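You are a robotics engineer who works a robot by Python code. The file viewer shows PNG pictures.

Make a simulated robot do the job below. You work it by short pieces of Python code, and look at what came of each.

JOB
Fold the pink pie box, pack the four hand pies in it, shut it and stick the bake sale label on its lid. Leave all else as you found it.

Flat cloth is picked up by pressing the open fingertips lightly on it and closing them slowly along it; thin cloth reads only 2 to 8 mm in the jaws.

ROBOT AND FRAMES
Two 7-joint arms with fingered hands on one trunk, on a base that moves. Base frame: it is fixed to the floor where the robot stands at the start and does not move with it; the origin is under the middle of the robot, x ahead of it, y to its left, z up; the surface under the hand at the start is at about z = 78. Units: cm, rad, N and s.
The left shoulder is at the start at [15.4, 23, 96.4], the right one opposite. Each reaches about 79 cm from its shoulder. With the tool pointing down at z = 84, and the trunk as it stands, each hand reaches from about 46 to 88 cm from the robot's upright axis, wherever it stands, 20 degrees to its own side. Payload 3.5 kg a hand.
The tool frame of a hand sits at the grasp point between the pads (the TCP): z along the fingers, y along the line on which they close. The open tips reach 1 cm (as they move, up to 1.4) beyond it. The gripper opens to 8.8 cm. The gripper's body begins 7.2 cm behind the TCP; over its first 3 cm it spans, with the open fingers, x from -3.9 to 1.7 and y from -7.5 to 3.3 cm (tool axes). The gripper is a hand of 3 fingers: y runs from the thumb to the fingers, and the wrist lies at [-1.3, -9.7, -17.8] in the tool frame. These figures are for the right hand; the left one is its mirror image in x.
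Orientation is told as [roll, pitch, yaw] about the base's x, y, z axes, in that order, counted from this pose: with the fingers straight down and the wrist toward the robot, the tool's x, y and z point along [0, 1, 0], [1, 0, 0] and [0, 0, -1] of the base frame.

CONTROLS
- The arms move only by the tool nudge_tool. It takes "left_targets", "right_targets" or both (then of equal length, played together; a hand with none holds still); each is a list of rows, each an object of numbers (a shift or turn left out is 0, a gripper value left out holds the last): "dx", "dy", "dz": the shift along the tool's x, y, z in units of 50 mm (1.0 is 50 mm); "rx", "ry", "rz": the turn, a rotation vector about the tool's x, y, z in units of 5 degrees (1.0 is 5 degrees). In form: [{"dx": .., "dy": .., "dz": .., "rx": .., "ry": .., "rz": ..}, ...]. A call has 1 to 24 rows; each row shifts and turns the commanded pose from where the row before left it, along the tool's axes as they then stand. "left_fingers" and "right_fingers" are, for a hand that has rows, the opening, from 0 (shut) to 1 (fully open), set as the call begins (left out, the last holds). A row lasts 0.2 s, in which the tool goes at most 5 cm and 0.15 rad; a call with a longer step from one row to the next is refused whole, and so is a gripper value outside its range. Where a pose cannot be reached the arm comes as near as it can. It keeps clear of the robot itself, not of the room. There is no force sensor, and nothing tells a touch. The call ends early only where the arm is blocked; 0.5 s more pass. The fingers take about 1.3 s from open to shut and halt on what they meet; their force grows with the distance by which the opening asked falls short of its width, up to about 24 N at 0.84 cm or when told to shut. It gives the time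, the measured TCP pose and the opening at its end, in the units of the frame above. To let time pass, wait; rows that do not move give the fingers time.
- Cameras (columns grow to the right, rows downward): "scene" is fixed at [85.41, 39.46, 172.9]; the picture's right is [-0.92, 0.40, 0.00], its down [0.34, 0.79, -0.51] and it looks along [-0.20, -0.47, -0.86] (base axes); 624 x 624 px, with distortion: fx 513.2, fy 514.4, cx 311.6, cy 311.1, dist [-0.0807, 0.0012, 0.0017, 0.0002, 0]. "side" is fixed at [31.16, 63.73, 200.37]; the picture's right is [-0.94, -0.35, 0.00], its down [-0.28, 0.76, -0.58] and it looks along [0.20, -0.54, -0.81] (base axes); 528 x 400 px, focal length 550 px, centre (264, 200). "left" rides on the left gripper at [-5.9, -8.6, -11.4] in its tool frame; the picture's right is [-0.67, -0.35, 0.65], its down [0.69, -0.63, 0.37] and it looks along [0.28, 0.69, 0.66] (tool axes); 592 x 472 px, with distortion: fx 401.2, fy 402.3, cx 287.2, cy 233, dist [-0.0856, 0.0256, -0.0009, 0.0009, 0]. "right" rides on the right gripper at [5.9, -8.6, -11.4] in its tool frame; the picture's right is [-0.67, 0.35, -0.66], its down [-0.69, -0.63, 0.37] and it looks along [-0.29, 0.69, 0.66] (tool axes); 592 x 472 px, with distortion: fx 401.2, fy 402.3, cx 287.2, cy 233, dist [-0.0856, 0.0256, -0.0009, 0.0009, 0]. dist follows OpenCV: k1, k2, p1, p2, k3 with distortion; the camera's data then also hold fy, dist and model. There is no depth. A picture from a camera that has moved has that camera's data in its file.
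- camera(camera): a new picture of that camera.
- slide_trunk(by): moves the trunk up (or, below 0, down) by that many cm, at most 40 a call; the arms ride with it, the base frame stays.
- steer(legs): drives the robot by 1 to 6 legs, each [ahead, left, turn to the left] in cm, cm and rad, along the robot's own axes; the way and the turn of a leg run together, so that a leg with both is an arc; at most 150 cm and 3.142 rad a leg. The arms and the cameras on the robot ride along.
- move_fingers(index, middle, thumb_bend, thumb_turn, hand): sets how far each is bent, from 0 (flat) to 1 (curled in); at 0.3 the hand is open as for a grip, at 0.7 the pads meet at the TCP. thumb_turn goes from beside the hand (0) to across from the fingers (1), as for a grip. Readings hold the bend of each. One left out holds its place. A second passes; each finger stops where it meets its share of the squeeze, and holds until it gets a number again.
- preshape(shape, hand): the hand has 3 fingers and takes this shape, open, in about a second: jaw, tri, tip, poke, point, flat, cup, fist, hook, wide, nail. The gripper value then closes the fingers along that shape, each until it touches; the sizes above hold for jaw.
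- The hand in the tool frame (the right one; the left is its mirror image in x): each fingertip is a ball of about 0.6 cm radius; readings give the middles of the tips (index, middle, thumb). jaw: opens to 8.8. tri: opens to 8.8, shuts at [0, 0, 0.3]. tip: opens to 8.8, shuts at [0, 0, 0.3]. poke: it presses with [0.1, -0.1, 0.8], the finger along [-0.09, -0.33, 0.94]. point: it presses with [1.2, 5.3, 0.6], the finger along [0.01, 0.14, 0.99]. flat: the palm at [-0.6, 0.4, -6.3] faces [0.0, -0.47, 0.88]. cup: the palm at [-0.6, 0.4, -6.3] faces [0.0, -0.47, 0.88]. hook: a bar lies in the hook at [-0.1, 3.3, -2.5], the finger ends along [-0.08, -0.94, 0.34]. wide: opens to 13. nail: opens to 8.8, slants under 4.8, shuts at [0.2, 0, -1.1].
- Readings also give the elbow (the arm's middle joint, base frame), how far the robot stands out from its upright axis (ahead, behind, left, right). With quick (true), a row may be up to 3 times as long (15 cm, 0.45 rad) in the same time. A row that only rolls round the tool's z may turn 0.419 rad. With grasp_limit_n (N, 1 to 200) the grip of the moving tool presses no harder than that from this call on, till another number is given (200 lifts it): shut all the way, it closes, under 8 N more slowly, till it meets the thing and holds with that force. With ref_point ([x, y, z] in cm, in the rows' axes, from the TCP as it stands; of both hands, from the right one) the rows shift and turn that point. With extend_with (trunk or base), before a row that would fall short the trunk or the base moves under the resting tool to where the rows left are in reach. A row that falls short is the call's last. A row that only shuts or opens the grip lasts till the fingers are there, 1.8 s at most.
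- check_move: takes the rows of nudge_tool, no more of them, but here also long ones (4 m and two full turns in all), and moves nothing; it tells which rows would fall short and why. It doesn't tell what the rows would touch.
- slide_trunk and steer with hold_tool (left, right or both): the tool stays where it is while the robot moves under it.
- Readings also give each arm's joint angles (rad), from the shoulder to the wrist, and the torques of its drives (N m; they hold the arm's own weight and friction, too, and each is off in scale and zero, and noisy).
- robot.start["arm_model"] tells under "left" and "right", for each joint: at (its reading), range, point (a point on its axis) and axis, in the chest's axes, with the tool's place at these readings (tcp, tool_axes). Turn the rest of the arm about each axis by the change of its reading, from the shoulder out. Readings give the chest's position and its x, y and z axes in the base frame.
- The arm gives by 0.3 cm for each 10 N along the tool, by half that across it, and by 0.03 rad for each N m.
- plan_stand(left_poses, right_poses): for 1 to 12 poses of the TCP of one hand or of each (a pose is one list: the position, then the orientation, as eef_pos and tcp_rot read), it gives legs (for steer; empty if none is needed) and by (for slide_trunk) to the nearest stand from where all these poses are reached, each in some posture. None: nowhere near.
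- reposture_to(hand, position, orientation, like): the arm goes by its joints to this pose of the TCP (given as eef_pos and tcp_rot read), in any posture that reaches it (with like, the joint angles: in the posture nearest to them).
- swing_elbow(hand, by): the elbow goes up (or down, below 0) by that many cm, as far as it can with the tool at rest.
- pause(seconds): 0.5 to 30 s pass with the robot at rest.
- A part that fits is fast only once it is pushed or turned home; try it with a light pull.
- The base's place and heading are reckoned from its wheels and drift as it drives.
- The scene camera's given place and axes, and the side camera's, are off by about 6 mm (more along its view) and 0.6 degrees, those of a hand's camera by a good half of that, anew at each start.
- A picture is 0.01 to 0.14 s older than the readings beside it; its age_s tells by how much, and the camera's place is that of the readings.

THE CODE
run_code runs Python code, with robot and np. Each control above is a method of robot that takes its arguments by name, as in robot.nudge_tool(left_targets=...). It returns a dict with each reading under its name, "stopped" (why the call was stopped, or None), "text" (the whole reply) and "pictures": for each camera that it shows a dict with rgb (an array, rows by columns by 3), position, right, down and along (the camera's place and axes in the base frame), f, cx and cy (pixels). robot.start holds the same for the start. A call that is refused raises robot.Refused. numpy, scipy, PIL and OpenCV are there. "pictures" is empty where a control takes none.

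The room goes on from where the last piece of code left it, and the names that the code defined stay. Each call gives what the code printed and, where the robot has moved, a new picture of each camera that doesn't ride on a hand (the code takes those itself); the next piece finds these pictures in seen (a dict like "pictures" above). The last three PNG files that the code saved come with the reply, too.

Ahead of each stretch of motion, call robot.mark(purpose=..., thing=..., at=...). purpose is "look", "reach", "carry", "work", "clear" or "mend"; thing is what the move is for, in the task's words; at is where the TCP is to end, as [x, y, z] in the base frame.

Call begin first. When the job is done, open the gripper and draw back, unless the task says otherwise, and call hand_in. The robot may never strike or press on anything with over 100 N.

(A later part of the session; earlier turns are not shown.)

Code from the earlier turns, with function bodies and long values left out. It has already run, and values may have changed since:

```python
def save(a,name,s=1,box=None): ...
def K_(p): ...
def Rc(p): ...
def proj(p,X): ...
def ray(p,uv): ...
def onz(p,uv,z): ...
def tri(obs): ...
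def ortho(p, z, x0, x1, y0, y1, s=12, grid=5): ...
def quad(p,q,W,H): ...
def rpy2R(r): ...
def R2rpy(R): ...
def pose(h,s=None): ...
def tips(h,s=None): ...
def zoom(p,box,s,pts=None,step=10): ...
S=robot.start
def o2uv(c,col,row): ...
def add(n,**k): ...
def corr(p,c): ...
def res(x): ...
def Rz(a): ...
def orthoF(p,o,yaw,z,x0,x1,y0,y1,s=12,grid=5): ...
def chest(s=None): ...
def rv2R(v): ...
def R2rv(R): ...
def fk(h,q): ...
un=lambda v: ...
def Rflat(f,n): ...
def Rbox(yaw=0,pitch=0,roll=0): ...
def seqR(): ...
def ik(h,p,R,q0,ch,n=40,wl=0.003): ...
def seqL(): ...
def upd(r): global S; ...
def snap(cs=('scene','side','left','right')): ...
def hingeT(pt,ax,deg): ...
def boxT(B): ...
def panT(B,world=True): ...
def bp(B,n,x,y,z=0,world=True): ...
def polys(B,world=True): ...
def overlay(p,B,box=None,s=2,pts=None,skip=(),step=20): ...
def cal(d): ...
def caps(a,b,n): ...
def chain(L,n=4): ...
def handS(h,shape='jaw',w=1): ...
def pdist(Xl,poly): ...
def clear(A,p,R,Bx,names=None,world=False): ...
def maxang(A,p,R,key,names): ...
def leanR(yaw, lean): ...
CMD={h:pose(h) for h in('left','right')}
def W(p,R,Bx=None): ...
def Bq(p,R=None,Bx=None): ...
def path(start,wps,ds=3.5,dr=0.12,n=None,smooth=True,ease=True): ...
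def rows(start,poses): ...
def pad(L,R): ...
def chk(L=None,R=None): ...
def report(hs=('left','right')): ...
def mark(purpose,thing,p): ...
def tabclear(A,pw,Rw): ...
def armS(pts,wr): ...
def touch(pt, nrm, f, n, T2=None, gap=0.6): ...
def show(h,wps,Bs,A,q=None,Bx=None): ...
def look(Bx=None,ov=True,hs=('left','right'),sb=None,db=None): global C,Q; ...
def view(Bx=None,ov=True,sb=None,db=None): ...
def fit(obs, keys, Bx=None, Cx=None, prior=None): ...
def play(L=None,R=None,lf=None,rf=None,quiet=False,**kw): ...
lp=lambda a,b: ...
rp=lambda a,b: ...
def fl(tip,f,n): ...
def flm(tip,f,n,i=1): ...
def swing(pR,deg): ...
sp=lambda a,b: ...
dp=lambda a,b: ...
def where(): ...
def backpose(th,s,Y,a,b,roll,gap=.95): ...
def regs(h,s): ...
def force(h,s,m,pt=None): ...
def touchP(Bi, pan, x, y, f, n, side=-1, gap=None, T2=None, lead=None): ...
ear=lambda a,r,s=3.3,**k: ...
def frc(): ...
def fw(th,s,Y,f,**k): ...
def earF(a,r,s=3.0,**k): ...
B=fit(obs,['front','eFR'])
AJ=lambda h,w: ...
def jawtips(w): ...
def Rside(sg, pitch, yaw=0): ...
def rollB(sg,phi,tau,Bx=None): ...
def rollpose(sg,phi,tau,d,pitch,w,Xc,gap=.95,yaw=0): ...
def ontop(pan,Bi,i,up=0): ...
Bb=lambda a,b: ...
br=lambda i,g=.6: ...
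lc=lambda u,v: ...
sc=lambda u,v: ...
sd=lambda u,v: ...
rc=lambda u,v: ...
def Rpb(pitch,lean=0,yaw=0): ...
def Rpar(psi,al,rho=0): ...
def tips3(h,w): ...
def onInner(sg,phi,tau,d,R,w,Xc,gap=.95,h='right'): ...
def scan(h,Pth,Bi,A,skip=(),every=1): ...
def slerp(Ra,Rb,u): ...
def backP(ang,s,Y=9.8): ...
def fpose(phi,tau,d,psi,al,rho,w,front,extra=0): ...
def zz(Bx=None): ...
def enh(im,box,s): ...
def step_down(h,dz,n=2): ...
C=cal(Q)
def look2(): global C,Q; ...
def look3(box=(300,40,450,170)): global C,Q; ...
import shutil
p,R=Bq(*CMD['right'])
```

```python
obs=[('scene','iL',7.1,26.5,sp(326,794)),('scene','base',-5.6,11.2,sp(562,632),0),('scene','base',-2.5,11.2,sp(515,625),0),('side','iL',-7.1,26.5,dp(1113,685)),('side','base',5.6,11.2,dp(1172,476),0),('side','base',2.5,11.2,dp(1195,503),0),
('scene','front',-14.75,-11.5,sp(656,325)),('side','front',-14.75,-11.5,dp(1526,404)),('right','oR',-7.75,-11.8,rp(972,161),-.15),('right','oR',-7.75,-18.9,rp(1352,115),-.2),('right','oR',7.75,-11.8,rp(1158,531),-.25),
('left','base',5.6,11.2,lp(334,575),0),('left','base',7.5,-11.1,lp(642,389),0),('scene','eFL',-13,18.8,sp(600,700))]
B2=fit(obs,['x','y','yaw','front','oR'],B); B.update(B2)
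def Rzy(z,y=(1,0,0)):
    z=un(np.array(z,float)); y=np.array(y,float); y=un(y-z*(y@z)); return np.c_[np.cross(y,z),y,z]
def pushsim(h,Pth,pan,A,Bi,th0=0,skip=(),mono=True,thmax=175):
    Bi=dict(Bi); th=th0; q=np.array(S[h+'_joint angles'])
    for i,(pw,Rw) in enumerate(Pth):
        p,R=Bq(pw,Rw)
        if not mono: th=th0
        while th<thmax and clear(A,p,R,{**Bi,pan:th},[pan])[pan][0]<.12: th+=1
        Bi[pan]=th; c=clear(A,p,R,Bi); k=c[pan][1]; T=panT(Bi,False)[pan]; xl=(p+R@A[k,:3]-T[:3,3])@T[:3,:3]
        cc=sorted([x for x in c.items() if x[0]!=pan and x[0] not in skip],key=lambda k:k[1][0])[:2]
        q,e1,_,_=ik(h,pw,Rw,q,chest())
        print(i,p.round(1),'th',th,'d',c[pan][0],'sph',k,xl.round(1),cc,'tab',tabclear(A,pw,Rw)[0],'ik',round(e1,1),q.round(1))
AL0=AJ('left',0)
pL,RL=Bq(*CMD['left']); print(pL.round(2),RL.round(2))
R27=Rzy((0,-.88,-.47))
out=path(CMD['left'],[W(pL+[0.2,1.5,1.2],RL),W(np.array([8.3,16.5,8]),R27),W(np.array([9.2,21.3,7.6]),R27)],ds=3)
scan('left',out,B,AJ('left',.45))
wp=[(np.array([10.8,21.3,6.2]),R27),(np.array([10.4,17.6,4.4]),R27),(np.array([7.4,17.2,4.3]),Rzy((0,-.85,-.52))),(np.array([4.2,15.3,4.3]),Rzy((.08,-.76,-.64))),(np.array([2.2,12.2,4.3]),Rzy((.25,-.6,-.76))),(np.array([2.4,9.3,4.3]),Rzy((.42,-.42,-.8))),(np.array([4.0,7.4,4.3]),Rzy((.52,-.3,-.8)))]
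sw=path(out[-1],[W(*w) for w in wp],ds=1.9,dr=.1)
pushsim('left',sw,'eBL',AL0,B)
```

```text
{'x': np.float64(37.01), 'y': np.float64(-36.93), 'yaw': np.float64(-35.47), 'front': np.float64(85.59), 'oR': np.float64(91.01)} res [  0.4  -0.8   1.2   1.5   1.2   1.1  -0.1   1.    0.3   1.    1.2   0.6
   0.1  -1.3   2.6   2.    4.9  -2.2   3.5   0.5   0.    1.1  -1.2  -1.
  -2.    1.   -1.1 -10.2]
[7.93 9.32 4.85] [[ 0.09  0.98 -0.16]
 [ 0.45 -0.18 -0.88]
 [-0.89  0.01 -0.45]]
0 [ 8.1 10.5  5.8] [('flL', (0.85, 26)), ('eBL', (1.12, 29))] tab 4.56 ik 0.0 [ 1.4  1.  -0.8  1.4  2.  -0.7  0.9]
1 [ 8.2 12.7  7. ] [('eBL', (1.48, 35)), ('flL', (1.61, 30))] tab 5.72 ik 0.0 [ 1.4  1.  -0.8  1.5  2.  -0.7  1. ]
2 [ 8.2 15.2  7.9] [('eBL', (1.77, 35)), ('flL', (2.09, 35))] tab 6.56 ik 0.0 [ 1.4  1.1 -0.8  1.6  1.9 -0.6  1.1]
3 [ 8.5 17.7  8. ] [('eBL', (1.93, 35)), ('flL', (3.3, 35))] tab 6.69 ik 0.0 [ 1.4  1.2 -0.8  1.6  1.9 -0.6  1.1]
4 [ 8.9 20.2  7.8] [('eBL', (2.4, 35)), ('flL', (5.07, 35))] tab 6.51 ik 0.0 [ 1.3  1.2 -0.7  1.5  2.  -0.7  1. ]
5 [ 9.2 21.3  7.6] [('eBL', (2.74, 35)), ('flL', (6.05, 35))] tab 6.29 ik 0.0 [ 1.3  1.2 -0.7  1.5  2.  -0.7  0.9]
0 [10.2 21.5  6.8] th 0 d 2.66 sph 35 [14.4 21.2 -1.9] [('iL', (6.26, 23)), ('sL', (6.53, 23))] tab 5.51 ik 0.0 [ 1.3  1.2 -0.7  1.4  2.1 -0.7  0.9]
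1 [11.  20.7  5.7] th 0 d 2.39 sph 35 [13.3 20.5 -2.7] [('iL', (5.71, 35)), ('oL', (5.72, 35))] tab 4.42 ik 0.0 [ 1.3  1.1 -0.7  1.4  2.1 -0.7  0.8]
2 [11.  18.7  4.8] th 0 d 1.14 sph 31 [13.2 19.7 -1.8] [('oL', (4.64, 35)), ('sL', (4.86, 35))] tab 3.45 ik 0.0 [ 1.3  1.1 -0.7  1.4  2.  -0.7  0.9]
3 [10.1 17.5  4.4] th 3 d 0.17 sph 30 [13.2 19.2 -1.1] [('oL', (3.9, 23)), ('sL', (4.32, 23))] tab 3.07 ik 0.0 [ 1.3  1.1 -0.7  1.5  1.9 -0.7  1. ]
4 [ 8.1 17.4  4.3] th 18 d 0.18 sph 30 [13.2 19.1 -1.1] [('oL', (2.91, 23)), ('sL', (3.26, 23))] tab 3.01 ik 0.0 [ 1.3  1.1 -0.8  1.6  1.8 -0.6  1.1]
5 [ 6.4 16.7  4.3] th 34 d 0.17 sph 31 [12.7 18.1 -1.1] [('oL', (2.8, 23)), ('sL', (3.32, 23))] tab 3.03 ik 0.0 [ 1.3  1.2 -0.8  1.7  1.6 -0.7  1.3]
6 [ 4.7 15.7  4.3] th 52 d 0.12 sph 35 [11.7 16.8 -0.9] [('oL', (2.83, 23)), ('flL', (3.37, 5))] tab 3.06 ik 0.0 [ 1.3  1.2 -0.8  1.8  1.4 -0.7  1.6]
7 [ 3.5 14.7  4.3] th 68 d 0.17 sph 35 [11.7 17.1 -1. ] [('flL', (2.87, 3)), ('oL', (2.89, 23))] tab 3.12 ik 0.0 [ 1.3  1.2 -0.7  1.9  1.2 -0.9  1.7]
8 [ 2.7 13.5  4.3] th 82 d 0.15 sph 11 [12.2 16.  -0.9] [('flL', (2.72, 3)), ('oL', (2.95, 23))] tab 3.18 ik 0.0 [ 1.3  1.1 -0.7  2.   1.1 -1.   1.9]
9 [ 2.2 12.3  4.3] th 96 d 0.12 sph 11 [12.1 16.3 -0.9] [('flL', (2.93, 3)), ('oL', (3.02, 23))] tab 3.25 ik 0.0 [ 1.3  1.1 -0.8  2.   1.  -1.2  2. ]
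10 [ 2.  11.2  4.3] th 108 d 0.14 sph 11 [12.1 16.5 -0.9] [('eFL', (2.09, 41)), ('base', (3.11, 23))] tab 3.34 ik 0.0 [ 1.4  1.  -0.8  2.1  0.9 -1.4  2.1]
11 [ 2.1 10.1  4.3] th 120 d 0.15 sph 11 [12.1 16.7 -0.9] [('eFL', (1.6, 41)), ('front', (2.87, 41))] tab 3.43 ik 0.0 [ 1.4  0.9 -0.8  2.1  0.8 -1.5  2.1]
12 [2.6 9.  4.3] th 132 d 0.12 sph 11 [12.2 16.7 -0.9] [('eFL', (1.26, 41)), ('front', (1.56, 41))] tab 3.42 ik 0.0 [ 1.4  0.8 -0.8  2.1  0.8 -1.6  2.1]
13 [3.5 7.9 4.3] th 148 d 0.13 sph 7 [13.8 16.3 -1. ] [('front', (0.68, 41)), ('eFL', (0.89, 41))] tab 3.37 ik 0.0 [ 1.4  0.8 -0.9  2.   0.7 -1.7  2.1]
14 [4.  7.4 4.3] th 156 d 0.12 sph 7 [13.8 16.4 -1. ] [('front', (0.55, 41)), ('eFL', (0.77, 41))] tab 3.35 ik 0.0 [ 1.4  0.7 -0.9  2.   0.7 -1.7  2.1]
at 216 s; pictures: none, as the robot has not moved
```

```python
wp=[(np.array([10.8,21.3,6.2]),R27),(np.array([10.5,17.6,4.5]),R27),(np.array([7.4,17.2,4.4]),Rzy((0,-.85,-.52))),(np.array([4.2,15.3,4.4]),Rzy((.08,-.76,-.64))),(np.array([2.2,12.2,4.5]),Rzy((.22,-.6,-.77))),(np.array([2.3,9.4,4.6]),Rzy((.38,-.42,-.82))),(np.array([3.45,7.75,4.6]),Rzy((.47,-.32,-.82)))]
sw=path(out[-1],[W(*w) for w in wp],ds=1.9,dr=.1)
pushsim('left',sw[-4:],'eBL',AL0,B,th0=90)
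r=chk(out+sw,None)
if 'every row is in reach' in r:
    mark('clear','back wall of the pie box',out[-1][0])
    play([CMD['left']]+out,None,lf=.45,quiet=True)
    mark('work','back-left ear of the pie box',sw[-1][0])
    play(sw,None,lf=0); frc()
    B.update(eBL=149); look()
```

```text
0 [ 2.  10.4  4.6] th 117 d 0.16 sph 11 [12.4 16.8 -1. ] [('eFL', (2.37, 41)), ('flL', (2.97, 15))] tab 3.67 ik 0.0 [ 1.4  0.9 -0.8  2.1  0.9 -1.5  2.1]
1 [2.3 9.4 4.6] th 128 d 0.15 sph 11 [12.4 16.8 -0.9] [('eFL', (2.12, 41)), ('front', (2.58, 41))] tab 3.74 ik 0.0 [ 1.4  0.9 -0.8  2.1  0.9 -1.6  2.1]
2 [3.1 8.3 4.6] th 143 d 0.19 sph 7 [14.1 16.2 -1. ] [('front', (1.61, 41)), ('eFL', (1.74, 41))] tab 3.7 ik 0.0 [ 1.4  0.8 -0.9  2.   0.8 -1.7  2.1]
3 [3.5 7.8 4.6] th 150 d 0.17 sph 7 [14.1 16.4 -1. ] [('front', (1.33, 41)), ('eFL', (1.55, 41))] tab 3.68 ik 0.0 [ 1.4  0.8 -0.9  2.   0.8 -1.7  2.1]
every row is in reach
left fingertips at the last pose, as now bent (base frame): [[44.3, -33.1, 83.2], [45.2, -31.9, 82.5], [43.9, -32.4, 82.6]]
EXTRA {"left joints allow a turn about the tool's z of": [1.571, -1.92]}
EXTRA {"left joints allow a turn about the tool's z of": [6.109, -1.396]}
left tcp(box) [3.35 7.76 4.61] err [-0.1   0.01  0.01] rot [ 0.  -0.2 -0.2] w 0.01 bend [0.72, 0.71, 0.7, 1.0] 
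   tips [[3.35, 7.2, 4.59], [3.84, 8.6, 4.21], [3.74, 8.0, 4.8]] 
   q [1.66, 0.908, -1.127, 2.032, 0.822, -1.642, 2.306] tau [18.31, 4.82, 8.82, -0.04, -0.26, -0.11, -0.01] elbow [-19.  41.  13.]
right tcp(box) [ -0.07 -11.44   1.12] err [-0.21  0.1   0.67] rot [-0.3  0.8 -0.5] w 0.51 bend [0.7, 0.69, 0.67, 1.0] 
   tips [[-0.28, -10.82, 0.62], [0.84, -10.66, 1.37], [0.14, -12.38, 1.06]] 
   q [1.082, 0.695, -0.098, 1.885, 1.728, -1.85, -0.389] tau [1.01, 5.74, -1.74, -1.53, -0.77, -2.23, -0.32] elbow [-27. -33.  -1.]
F right (box axes) [  4.2  -2.1 -19.9] F left [-1.6  1.1  1.4]
at 224 s; pictures: scene, side, a.png, b.png
```

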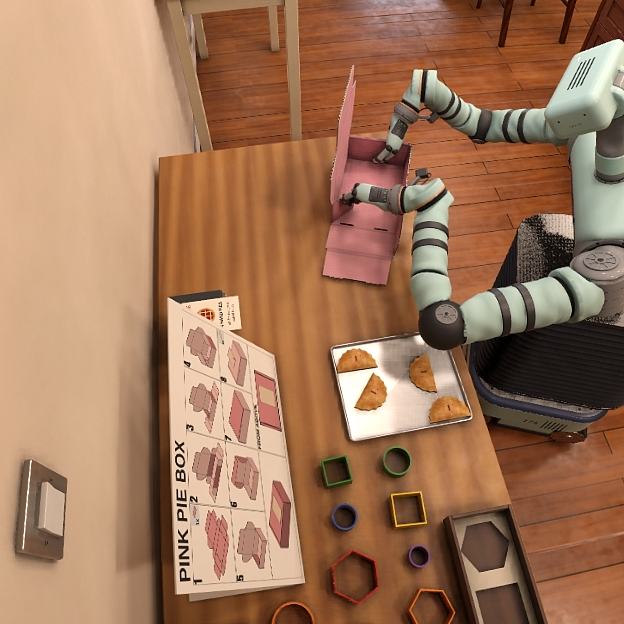

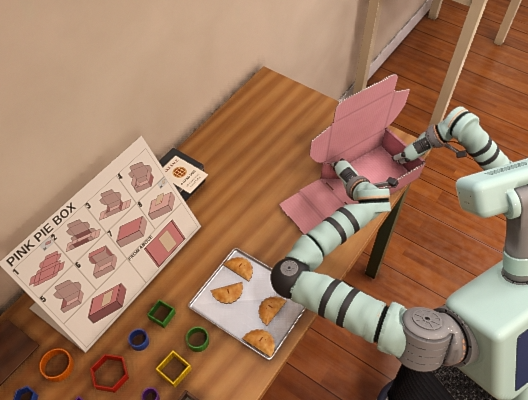

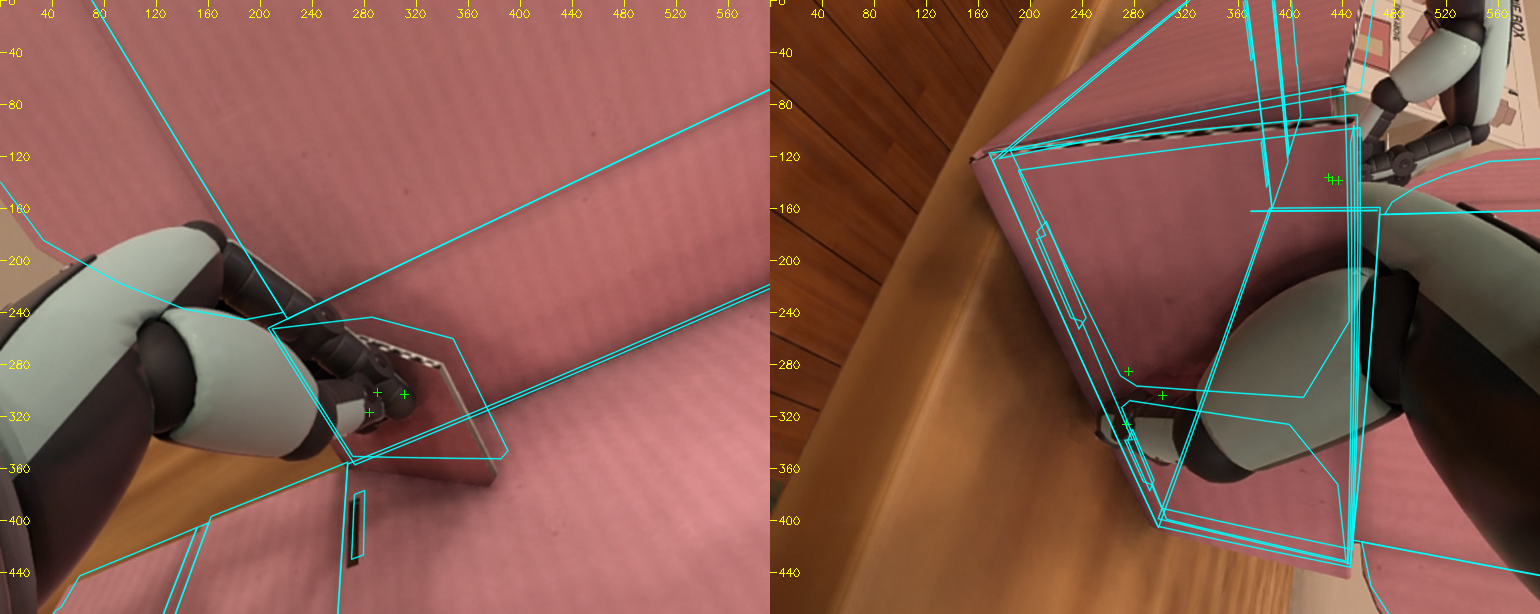

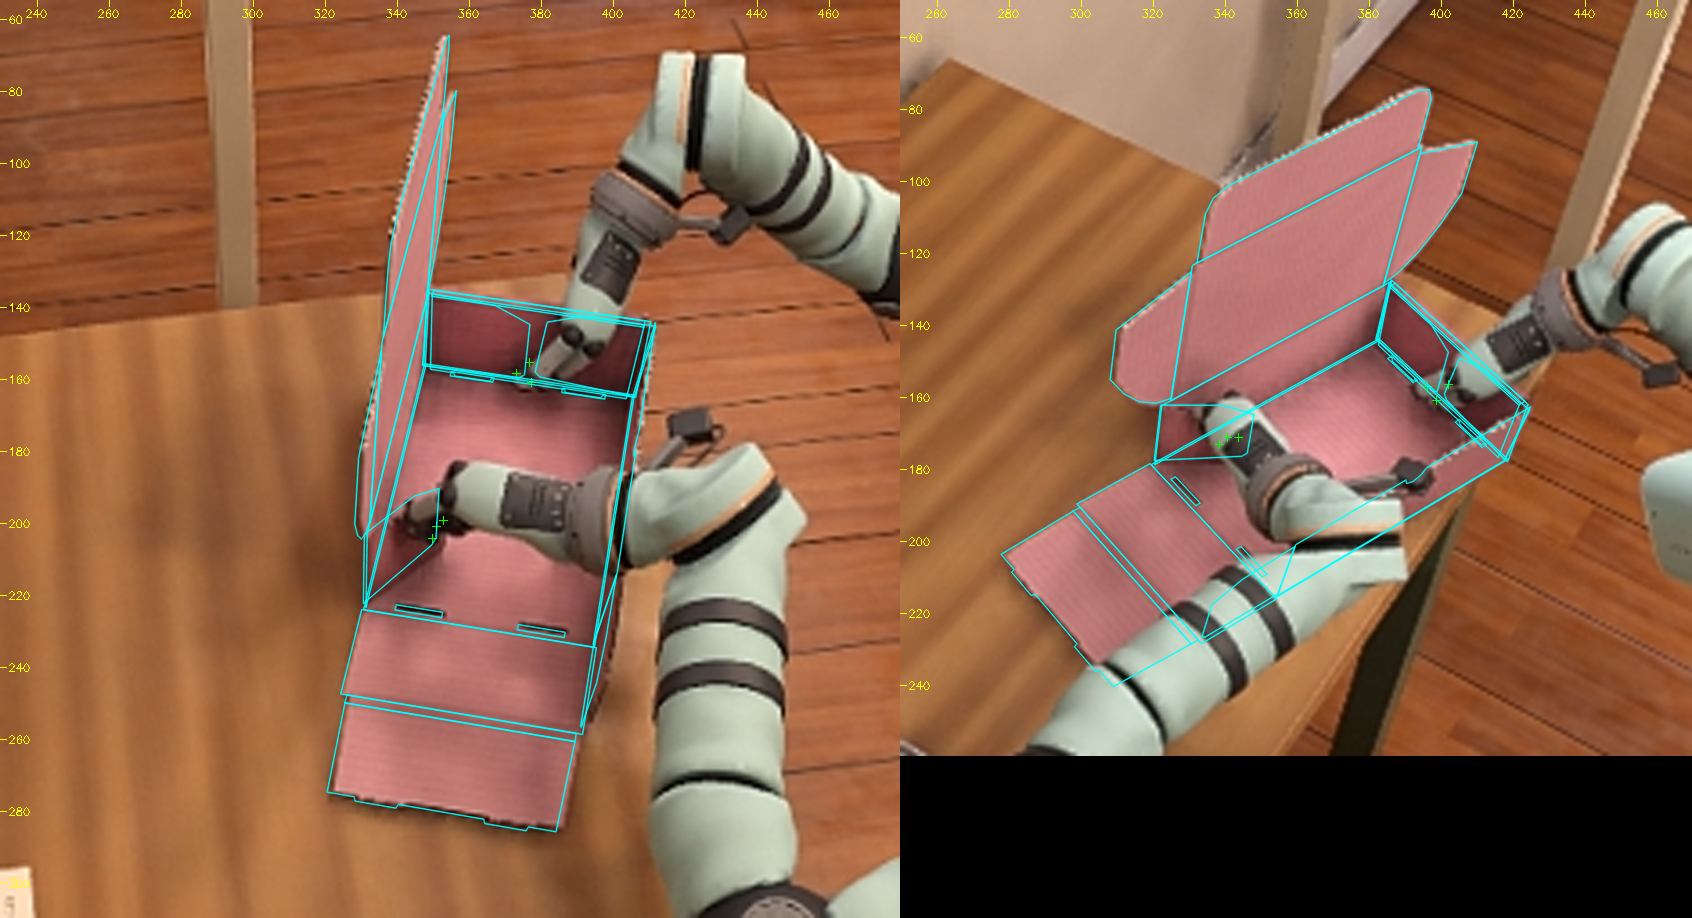

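```python
save(br(overlay(C['left'],None,(230,250,420,460),4.5,None),.6),'a.png')
obs=[('left','base',5.6,11.18,lp(354,497),0),('left','base',2.5,11.18,lp(351,567),0),('left','oL',7.75,18.9,lp(209,519),0),('left','iL',7.1,26.5,lp(74,580),0),('left','eBL',12.95,18.8,lp(443,366),-.12),('left','eBL',8.3,18.8,lp(496,475),-.12),('left','eBL',7.92,18.4,lp(489,487),-.2)]
Bt=fit(obs,['x','y','yaw','eBL'],B)
```

```text
{'x': np.float64(36.77), 'y': np.float64(-36.5), 'yaw': np.float64(-36.09), 'eBL': np.float64(143.83)} res [ 0.6  0.9  0.4 -0.2 -0.7  0.7  0.6 -0.4 -1.7 -1.5  0.6  1.   0.4 -0.3]
at 224 s; pictures: a.png
```

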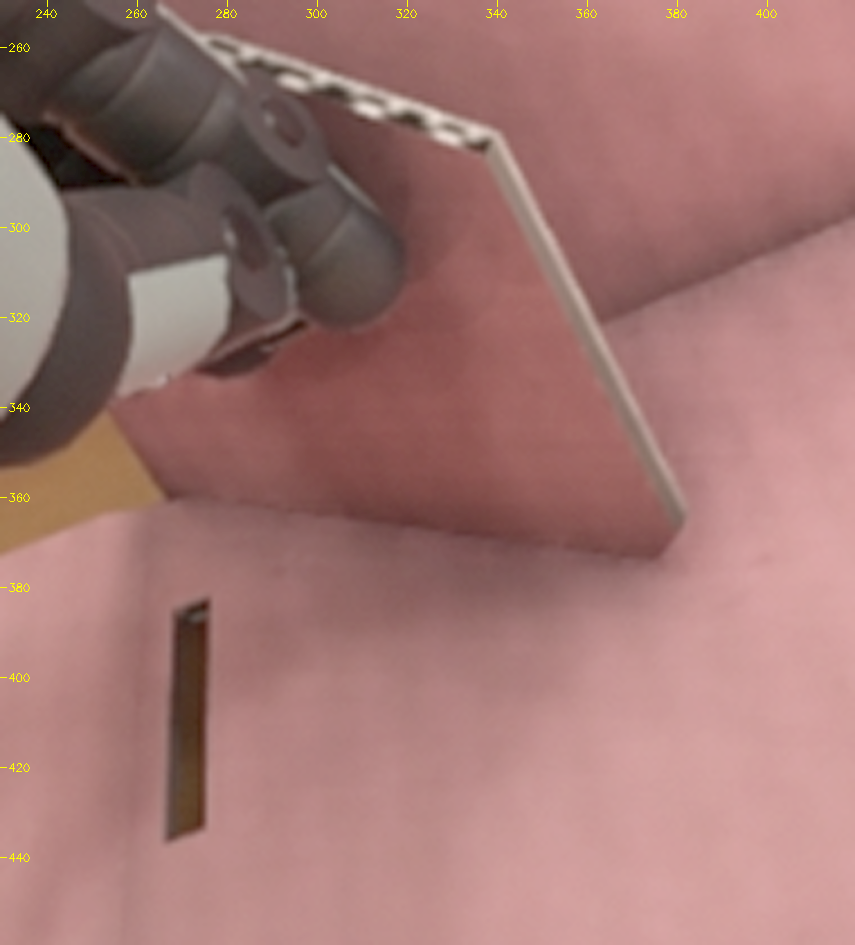

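```python
B.update(x=36.96,y=-36.88,yaw=-35.2)
pL,RL=Bq(*CMD['left'])
more=path(CMD['left'],[W(pL+[.6,-.37,0],RL)],n=2)
ret=path(more[-1],[W(np.array([2.3,9.4,4.6]),Rzy((.38,-.42,-.82))),W(np.array([2.0,12.2,4.6]),Rzy((.3,-.55,-.78))),W(np.array([2.2,14.2,4.7]),Rzy((.25,-.6,-.76)))],ds=1.4,dr=.1)
Rf0=Rzy((.22,-.68,-.7))
go=path(ret[-1],[W(np.array([-1.5,18.5,6.2]),Rf0),W(np.array([-7.5,22,6.5]),Rf0),W(np.array([-10.9,20.5,5.4]),Rf0),W(np.array([-10.6,17.6,4.8]),Rf0)],ds=2.8)
wp=[(np.array([-7.4,17.6,4.7]),Rzy((.2,-.68,-.7))),(np.array([-4.3,15.6,4.7]),Rzy((.08,-.66,-.75))),(np.array([-2.5,12.6,4.7]),Rzy((-.05,-.58,-.81))),(np.array([-2.4,9.7,4.8]),Rzy((-.2,-.5,-.84))),(np.array([-4.1,7.6,4.9]),Rzy((-.33,-.45,-.83)))]
sw2=path(go[-1],[W(*w) for w in wp],ds=1.9,dr=.1)
pushsim('left',more+ret,'eBL',AL0,{**B,'eFL':0},th0=88,mono=False)
pushsim('left',go+sw2,'eFL',AL0,{**B,'eBL':90})
```

```text
0 [3.9 7.5 4.6] th 88 d 1.4 sph 17 [15.2 14.   1.9] [('front', (1.43, 41)), ('eFL', (1.64, 41))] tab 3.68 ik 0.0 [ 1.6  0.9 -1.1  2.   0.8 -1.6  2.3]
1 [4.2 7.4 4.6] th 88 d 1.55 sph 17 [15.2 13.7  2.1] [('lid', (1.39, 15)), ('back', (1.49, 18))] tab 3.68 ik 0.0 [ 1.6  0.9 -1.1  2.   0.8 -1.6  2.2]
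2 [3.5 7.9 4.6] th 88 d 1.01 sph 17 [15.1 14.2  1.5] [('front', (1.61, 41)), ('eFL', (1.79, 41))] tab 3.69 ik 0.0 [ 1.6  0.9 -1.   2.   0.8 -1.6  2.2]
3 [2.7 8.8 4.6] th 135 d 0.13 sph 11 [12.4 16.8 -0.9] [('eFL', (2.0, 41)), ('front', (2.14, 41))] tab 3.73 ik 0.0 [ 1.5  0.9 -1.   2.   0.9 -1.6  2.2]
4 [2.1 9.8 4.6] th 123 d 0.19 sph 11 [12.4 16.8 -1. ] [('eFL', (2.17, 41)), ('flL', (2.98, 15))] tab 3.75 ik 0.0 [ 1.5  1.  -0.9  2.1  0.9 -1.5  2.2]
5 [ 2.  11.1  4.6] th 109 d 0.12 sph 11 [12.4 16.6 -0.9] [('eFL', (2.31, 41)), ('flL', (3.11, 15))] tab 3.68 ik 0.0 [ 1.4  1.  -0.8  2.1  0.9 -1.4  2.1]
6 [ 2.  12.4  4.6] th 95 d 0.16 sph 11 [12.4 16.5 -1. ] [('eFL', (2.92, 41)), ('flL', (3.25, 3))] tab 3.62 ik 0.0 [ 1.4  1.1 -0.8  2.1  0.9 -1.3  2.1]
7 [ 2.1 13.6  4.7] th 88 d 0.79 sph 11 [12.5 16.5 -1.6] [('flL', (3.28, 3)), ('oL', (3.41, 23))] tab 3.64 ik 0.0 [ 1.3  1.1 -0.8  2.1  1.  -1.2  2. ]
8 [ 2.2 14.2  4.7] th 88 d 1.35 sph 11 [12.5 16.4 -2.1] [('flL', (3.34, 3)), ('oL', (3.43, 23))] tab 3.66 ik 0.0 [ 1.3  1.1 -0.7  2.1  1.  -1.2  2. ]
0 [ 1.3 15.4  5.2] th 0 d 4.96 sph 41 [-20.1  23.1   1.5] [('eBL', (2.67, 11)), ('oL', (3.92, 23))] tab 4.15 ik 0.0 [ 1.5  1.3 -1.   2.1  1.  -1.   2.1]
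1 [-0.2 17.1  5.9] th 0 d 4.52 sph 27 [-15.8  19.1   4.8] [('eBL', (4.51, 11)), ('oL', (4.58, 23))] tab 4.81 ik 0.0 [ 1.4  1.4 -0.9  2.2  1.  -0.9  2.1]
2 [-1.8 18.8  6.2] th 0 d 3.81 sph 30 [-14.9  19.9   4.1] [('sL', (4.89, 23)), ('iL', (4.9, 23))] tab 5.12 ik 0.0 [ 1.3  1.5 -0.9  2.2  1.  -0.9  2.1]
3 [-4.  20.6  6.4] th 0 d 2.89 sph 33 [-14.3  20.8   2.7] [('iL', (5.05, 23)), ('sL', (5.26, 23))] tab 5.28 ik 0.0 [ 1.3  1.6 -0.8  2.3  1.  -0.8  2.1]
4 [-6.3 21.8  6.5] th 0 d 2.39 sph 35 [-13.8  21.5   1.1] [('iL', (5.14, 23)), ('sL', (5.78, 23))] tab 5.37 ik 0.0 [ 1.2  1.7 -0.7  2.4  0.9 -0.7  2.2]
5 [-8.2 21.8  6.4] th 0 d 2.24 sph 35 [-13.9  21.5  -0.8] [('iL', (5.06, 23)), ('sL', (5.7, 23))] tab 5.28 ik 0.0 [ 1.1  1.7 -0.6  2.4  0.9 -0.8  2.2]
6 [-10.5  20.7   5.6] th 0 d 1.73 sph 11 [-13.7  20.3  -1.9] [('iL', (4.86, 23)), ('sL', (5.09, 23))] tab 4.45 ik 0.0 [ 0.6  1.2 -0.1  2.5  1.2 -1.3  1.9]
7 [-11.1  18.9   5. ] th 0 d 1.3 sph 9 [-13.9  19.1  -1.9] [('oL', (4.43, 23)), ('sL', (4.62, 23))] tab 3.89 ik 0.5 [ 0.7  0.9 -0.   2.5  1.3 -1.6  1.9]
8 [-10.6  17.6   4.8] th 0 d 0.16 sph 19 [-13.1  19.2  -0.9] [('oL', (4.0, 23)), ('sL', (4.26, 23))] tab 3.69 ik 0.3 [ 0.7  0.7 -0.   2.5  1.2 -1.8  1.8]
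9 [-9.4 17.8  4.8] th 8 d 0.17 sph 19 [-12.9  19.3  -0.9] [('oL', (3.54, 23)), ('sL', (3.69, 23))] tab 3.64 ik 0.0 [ 0.7  0.7 -0.   2.5  1.2 -1.8  1.8]
10 [-7.7 17.7  4.7] th 23 d 0.21 sph 7 [-13.7  18.3  -0.9] [('oL', (3.35, 23)), ('sL', (3.41, 23))] tab 3.58 ik 0.0 [ 0.8  0.7 -0.   2.4  1.2 -1.7  1.8]
11 [-6.  17.   4.7] th 39 d 0.2 sph 7 [-13.6  18.3  -1. ] [('oL', (3.34, 23)), ('sL', (3.56, 23))] tab 3.57 ik 0.0 [ 0.8  0.7 -0.   2.3  1.3 -1.7  1.7]
12 [-4.5 15.9  4.7] th 56 d 0.2 sph 11 [-12.3  17.   -1. ] [('oL', (3.32, 23)), ('sL', (4.04, 23))] tab 3.55 ik 0.0 [ 0.9  0.7 -0.1  2.2  1.3 -1.7  1.7]
13 [-3.5 14.4  4.7] th 75 d 0.2 sph 11 [-12.1  17.   -1. ] [('eBL', (3.02, 7)), ('oL', (3.31, 23))] tab 3.54 ik 0.0 [ 1.   0.7 -0.2  2.1  1.4 -1.8  1.7]
14 [-2.6 12.8  4.7] th 92 d 0.21 sph 11 [-12.   17.4  -1. ] [('eBL', (1.12, 7)), ('oL', (3.31, 23))] tab 3.54 ik 0.0 [ 1.1  0.7 -0.2  2.1  1.5 -1.8  1.8]
15 [-2.2 11.2  4.7] th 106 d 0.17 sph 11 [-11.9  17.9  -1. ] [('eBL', (0.16, 19)), ('base', (3.33, 23))] tab 3.56 ik 0.0 [ 1.2  0.7 -0.3  2.   1.6 -1.9  1.8]
16 [-2.4  9.6  4.8] th 121 d 0.12 sph 35 [-12.   16.6  -0.9] [('eBL', (-0.37, 17)), ('base', (3.39, 23))] tab 3.62 ik 0.0 [ 1.3  0.7 -0.4  1.9  1.7 -1.9  1.8]
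17 [-3.4  8.2  4.9] th 141 d 0.18 sph 35 [-12.2  16.5  -1. ] [('eBL', (0.89, 15)), ('front', (2.73, 30))] tab 3.66 ik 0.0 [ 1.4  0.7 -0.5  1.8  1.8 -1.9  1.8]
18 [-4.1  7.6  4.9] th 151 d 0.14 sph 35 [-12.3  16.5  -0.9] [('eBL', (1.58, 14)), ('front', (2.14, 31))] tab 3.68 ik 0.0 [ 1.4  0.7 -0.5  1.8  1.8 -1.9  1.8]
at 224 s; pictures: none, as the robot has not moved
```

```python
yy=lambda psi:(np.cos(np.radians(psi)),np.sin(np.radians(psi)),0)
go=path(ret[-1],[W(np.array([-1.5,18.5,6.2]),Rzy((.15,-.55,-.82),yy(-15))),W(np.array([-7.5,22,6.5]),Rzy((.05,-.5,-.86),yy(-40))),W(np.array([-10.9,20.3,5.4]),Rzy((0,-.5,-.87),yy(-55))),W(np.array([-10.4,17.3,4.8]),Rzy((0,-.5,-.87),yy(-58)))],ds=2.8)
wp=[(np.array([-7.4,17.4,4.7]),Rzy((0,-.5,-.87),yy(-58))),(np.array([-4.3,15.6,4.7]),Rzy((0,-.5,-.87),yy(-58))),(np.array([-2.5,12.6,4.7]),Rzy((-.03,-.5,-.87),yy(-58))),(np.array([-2.4,9.7,4.7]),Rzy((-.08,-.48,-.87),yy(-58))),(np.array([-4.15,7.7,4.7]),Rzy((-.15,-.46,-.87),yy(-58)))]
sw2=path(go[-1],[W(*w) for w in wp],ds=1.9,dr=.1)
pushsim('left',go+sw2,'eFL',AL0,{**B,'eBL':90}); print(chk(go+sw2,None)['text'][:30]) if False else None
```

```text
0 [ 1.3 15.4  5.2] th 0 d 5.24 sph 41 [-20.3  23.1   1.8] [('eBL', (2.66, 11)), ('oL', (3.94, 23))] tab 4.17 ik 0.0 [ 1.5  1.3 -1.   2.1  1.  -1.   2. ]
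1 [-0.2 17.2  5.9] th 0 d 4.68 sph 27 [-15.9  19.1   5. ] [('eBL', (4.41, 11)), ('oL', (4.67, 23))] tab 4.9 ik 0.0 [ 1.5  1.4 -1.   2.1  1.1 -0.9  1.8]
2 [-1.6 18.6  6.2] th 0 d 4.11 sph 30 [-15.   19.8   4.4] [('oL', (5.06, 23)), ('sL', (5.06, 23))] tab 5.29 ik 0.0 [ 1.5  1.5 -1.   2.2  1.2 -0.8  1.6]
3 [-3.2 20.   6.3] th 0 d 3.42 sph 31 [-14.4  20.9   3.3] [('iL', (5.22, 23)), ('sL', (5.29, 23))] tab 5.45 ik 0.0 [ 1.5  1.6 -1.   2.2  1.3 -0.6  1.4]
4 [-4.8 21.2  6.4] th 0 d 2.94 sph 35 [-13.5  21.2   2.5] [('iL', (5.35, 23)), ('sL', (5.6, 35))] tab 5.58 ik 0.0 [ 1.5  1.7 -1.   2.2  1.5 -0.5  1.1]
5 [-6.4 21.9  6.5] th 0 d 2.63 sph 11 [-14.2  21.1   1.9] [('iL', (5.4, 35)), ('sL', (5.9, 35))] tab 5.63 ik 0.0 [ 1.4  1.7 -1.   2.2  1.7 -0.4  0.7]
6 [-7.6 22.   6.5] th 0 d 2.11 sph 11 [-14.3  21.2   0.6] [('iL', (5.47, 35)), ('sL', (5.99, 35))] tab 5.63 ik 0.0 [ 1.4  1.7 -0.9  2.2  1.9 -0.4  0.4]
7 [-9.1 21.3  6.1] th 0 d 1.53 sph 11 [-14.1  20.5  -1. ] [('iL', (5.22, 23)), ('sL', (5.49, 23))] tab 5.24 ik 0.0 [ 1.3  1.7 -0.8  2.2  2.1 -0.4  0.2]
8 [-10.6  20.5   5.5] th 0 d 1.32 sph 21 [-14.1  20.2  -1. ] [('iL', (5.06, 23)), ('oL', (5.11, 23))] tab 4.62 ik 0.0 [ 1.2  1.7 -0.7  2.2  2.2 -0.5 -0. ]
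9 [-10.8  18.7   5. ] th 0 d 0.52 sph 19 [-14.3  18.2  -1. ] [('oL', (4.54, 23)), ('sL', (4.71, 23))] tab 4.12 ik 0.0 [ 1.2  1.6 -0.7  2.2  2.2 -0.5  0. ]
10 [-10.4  17.3   4.8] th 5 d 0.18 sph 19 [-14.   16.7  -1. ] [('oL', (4.18, 23)), ('front', (4.33, 6))] tab 3.89 ik 0.0 [ 1.2  1.6 -0.8  2.2  2.1 -0.5  0.1]
11 [-9.3 17.5  4.8] th 16 d 0.17 sph 19 [-13.9  17.   -1. ] [('oL', (3.9, 23)), ('sL', (4.19, 23))] tab 3.84 ik 0.0 [ 1.2  1.5 -0.7  2.2  2.1 -0.6  0.1]
12 [-7.6 17.4  4.7] th 32 d 0.18 sph 19 [-13.7  17.3  -1. ] [('oL', (3.57, 35)), ('sL', (3.75, 35))] tab 3.79 ik 0.0 [ 1.2  1.5 -0.7  2.1  2.1 -0.6  0.1]
13 [-6.  16.9  4.7] th 47 d 0.16 sph 19 [-13.6  17.7  -1. ] [('oL', (3.56, 35)), ('sL', (3.87, 35))] tab 3.79 ik 0.0 [ 1.2  1.4 -0.7  2.   2.1 -0.7  0.1]
14 [-4.5 15.9  4.7] th 62 d 0.15 sph 19 [-13.5  18.1  -1. ] [('oL', (3.56, 35)), ('front', (4.22, 11))] tab 3.79 ik 0.0 [ 1.3  1.3 -0.7  2.   2.1 -0.7  0.1]
15 [-3.5 14.5  4.7] th 79 d 0.16 sph 7 [-13.8  16.8  -1. ] [('eBL', (2.58, 19)), ('oL', (3.56, 35))] tab 3.79 ik 0.0 [ 1.3  1.3 -0.8  1.9  2.  -0.7  0.1]
16 [-2.7 12.9  4.7] th 95 d 0.15 sph 7 [-13.7  17.3  -1. ] [('eBL', (0.96, 19)), ('oL', (3.57, 35))] tab 3.8 ik 0.0 [ 1.4  1.2 -0.8  1.9  2.  -0.8  0.2]
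17 [-2.2 11.3  4.7] th 109 d 0.12 sph 9 [-13.2  17.8  -0.9] [('eBL', (0.45, 21)), ('base', (3.58, 35))] tab 3.81 ik 0.0 [ 1.4  1.2 -0.8  1.8  2.  -0.8  0.2]
18 [-2.5  9.6  4.7] th 125 d 0.19 sph 11 [-12.1  17.5  -1. ] [('eBL', (1.91, 21)), ('front', (3.55, 27))] tab 3.83 ik 0.0 [ 1.5  1.1 -0.8  1.8  2.  -0.8  0.3]
19 [-3.5  8.3  4.7] th 141 d 0.2 sph 11 [-12.2  17.5  -1. ] [('front', (2.49, 27)), ('eBL', (3.53, 18))] tab 3.86 ik 0.0 [ 1.5  1.1 -0.9  1.8  2.  -0.9  0.4]
20 [-4.1  7.7  4.7] th 149 d 0.14 sph 11 [-12.3  17.4  -0.9] [('front', (1.89, 27)), ('base', (3.64, 35))] tab 3.87 ik 0.0 [ 1.5  1.1 -0.9  1.8  2.  -0.9  0.4]
at 224 s; pictures: none, as the robot has not moved
```

```python
play(more,None,quiet=True); Qa=cal(snap())
play(ret,None); B.update(eBL=90); look()
save(br(overlay(Qa['left'],None,(230,230,430,460),4,None),.6),'c.png')
```

```text
EXTRA {"left joints allow a turn about the tool's z of": [6.109, -1.396]}
EXTRA {"left joints allow a turn about the tool's z of": [6.283, -0.873]}
left tcp(box) [ 2.15 14.38  4.74] err [-0.05  0.18  0.04] rot [-0.1 -0.2  0.1] w 0.01 bend [0.72, 0.71, 0.7, 1.0] 
   tips [[2.11, 13.85, 4.89], [2.62, 15.0, 4.02], [2.6, 14.61, 4.77]] 
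   q [1.503, 1.251, -0.988, 2.098, 0.955, -1.061, 2.129] tau [16.07, 5.75, 8.84, -0.08, -0.07, 0.04, 0.03] elbow [-25.  50.  15.]
right tcp(box) [ -0.05 -11.45   1.11] err [-0.21  0.09  0.66] rot [-0.4  0.7 -0.6] w 0.5 bend [0.7, 0.7, 0.67, 1.0] 
   tips [[-0.25, -10.83, 0.61], [0.82, -10.68, 1.38], [0.16, -12.4, 1.05]] 
   q [1.082, 0.695, -0.098, 1.885, 1.728, -1.85, -0.389] tau [1.05, 5.44, -1.84, -1.28, -0.72, -2.09, -0.29] elbow [-27. -33.  -1.]
at 226 s; pictures: scene, side, a.png, b.png, c.png
```

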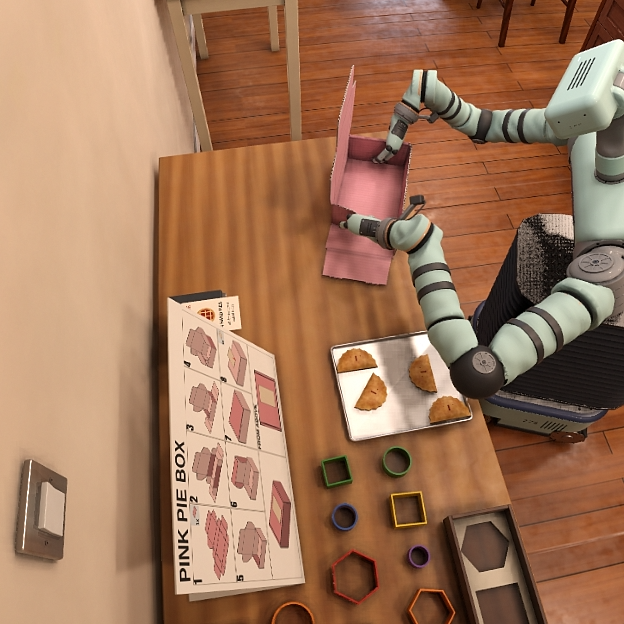

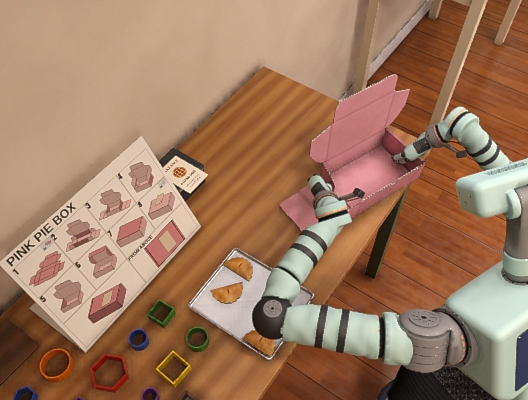

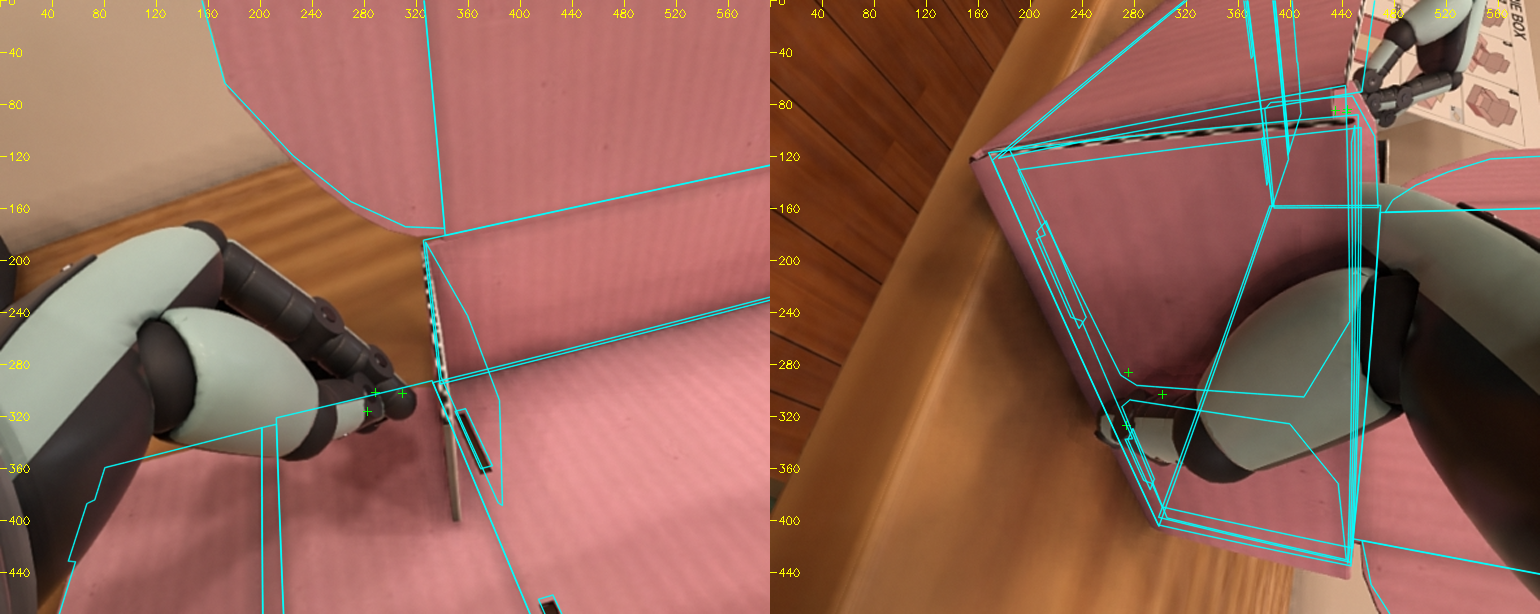

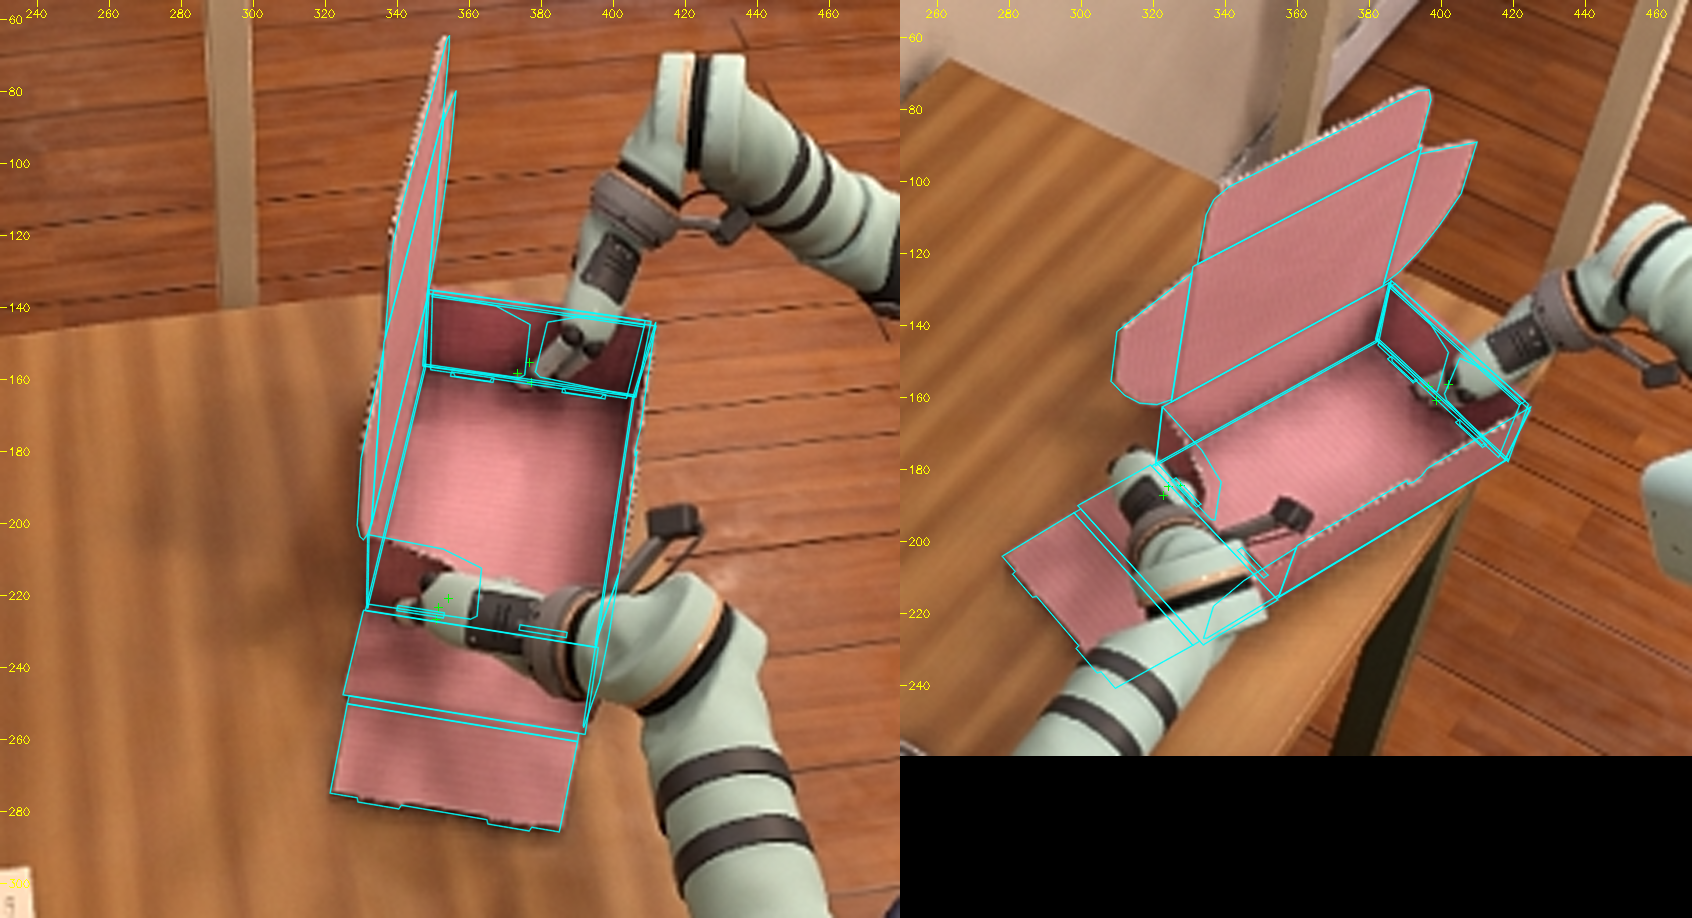

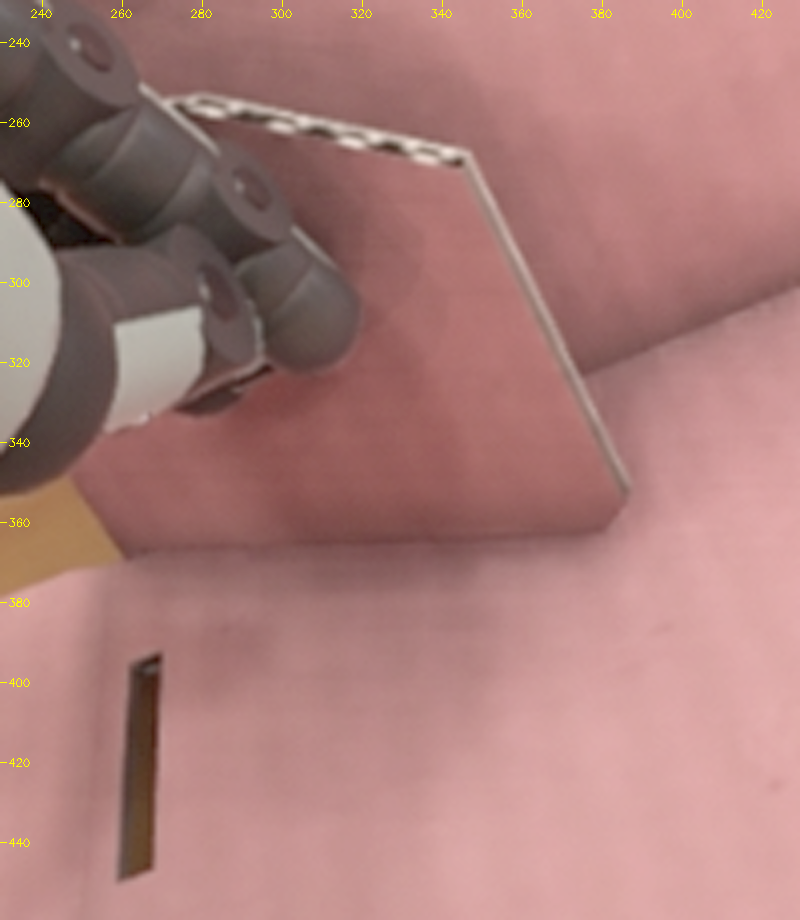

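```python
c4=lambda u,v:np.array([230+u/4,230+v/4])
obs=[('left','base',5.6,11.18,c4(146,660),0),('left','base',2.5,11.18,c4(136,874),0),('left','eBL',7.92,11.5,c4(128,556),-.2),('left','eBL',12.95,18.8,c4(468,157),-.12),('left','eBL',8.3,18.8,c4(628,490),-.12),('left','eBL',7.92,18.4,c4(604,530),-.2)]
fit(obs,['x','y','eBL'],{**B,'eBL':150},Qa)
obs=[('left','base',5.6,11.18,lp(461,412),0),('left','base',2.5,11.18,lp(487,470),0),('left','base',-2.5,11.18,lp(547,598),0),('left','eBL',12.95,18.8,lp(448,424),-.12),('left','eBL',8.3,18.8,lp(456,519),-.12),('left','eBL',14.55,11.5,lp(424,245),-.12),('left','oL',7.75,18.9,lp(277,418),0)]
fit(obs,['x','y','yaw','eBL'],{**B,'eBL':80})
```

```text
{'x': np.float64(37.16), 'y': np.float64(-36.74), 'eBL': np.float64(154.53)} res [ 0.4  0.1  0.4  0.3 -0.5 -0.4 -1.1 -0.9  0.3  0.7  0.4 -0.2]
{'x': np.float64(36.79), 'y': np.float64(-36.75), 'yaw': np.float64(-35.29), 'eBL': np.float64(78.84)} res [ 0.1  0.3  0.3  0.3  0.3  2.  -0.8 -3.5  0.5 -0.2 -0.2 -0.2 -0.4  0.9]
at 226 s; pictures: none, as the robot has not moved
```

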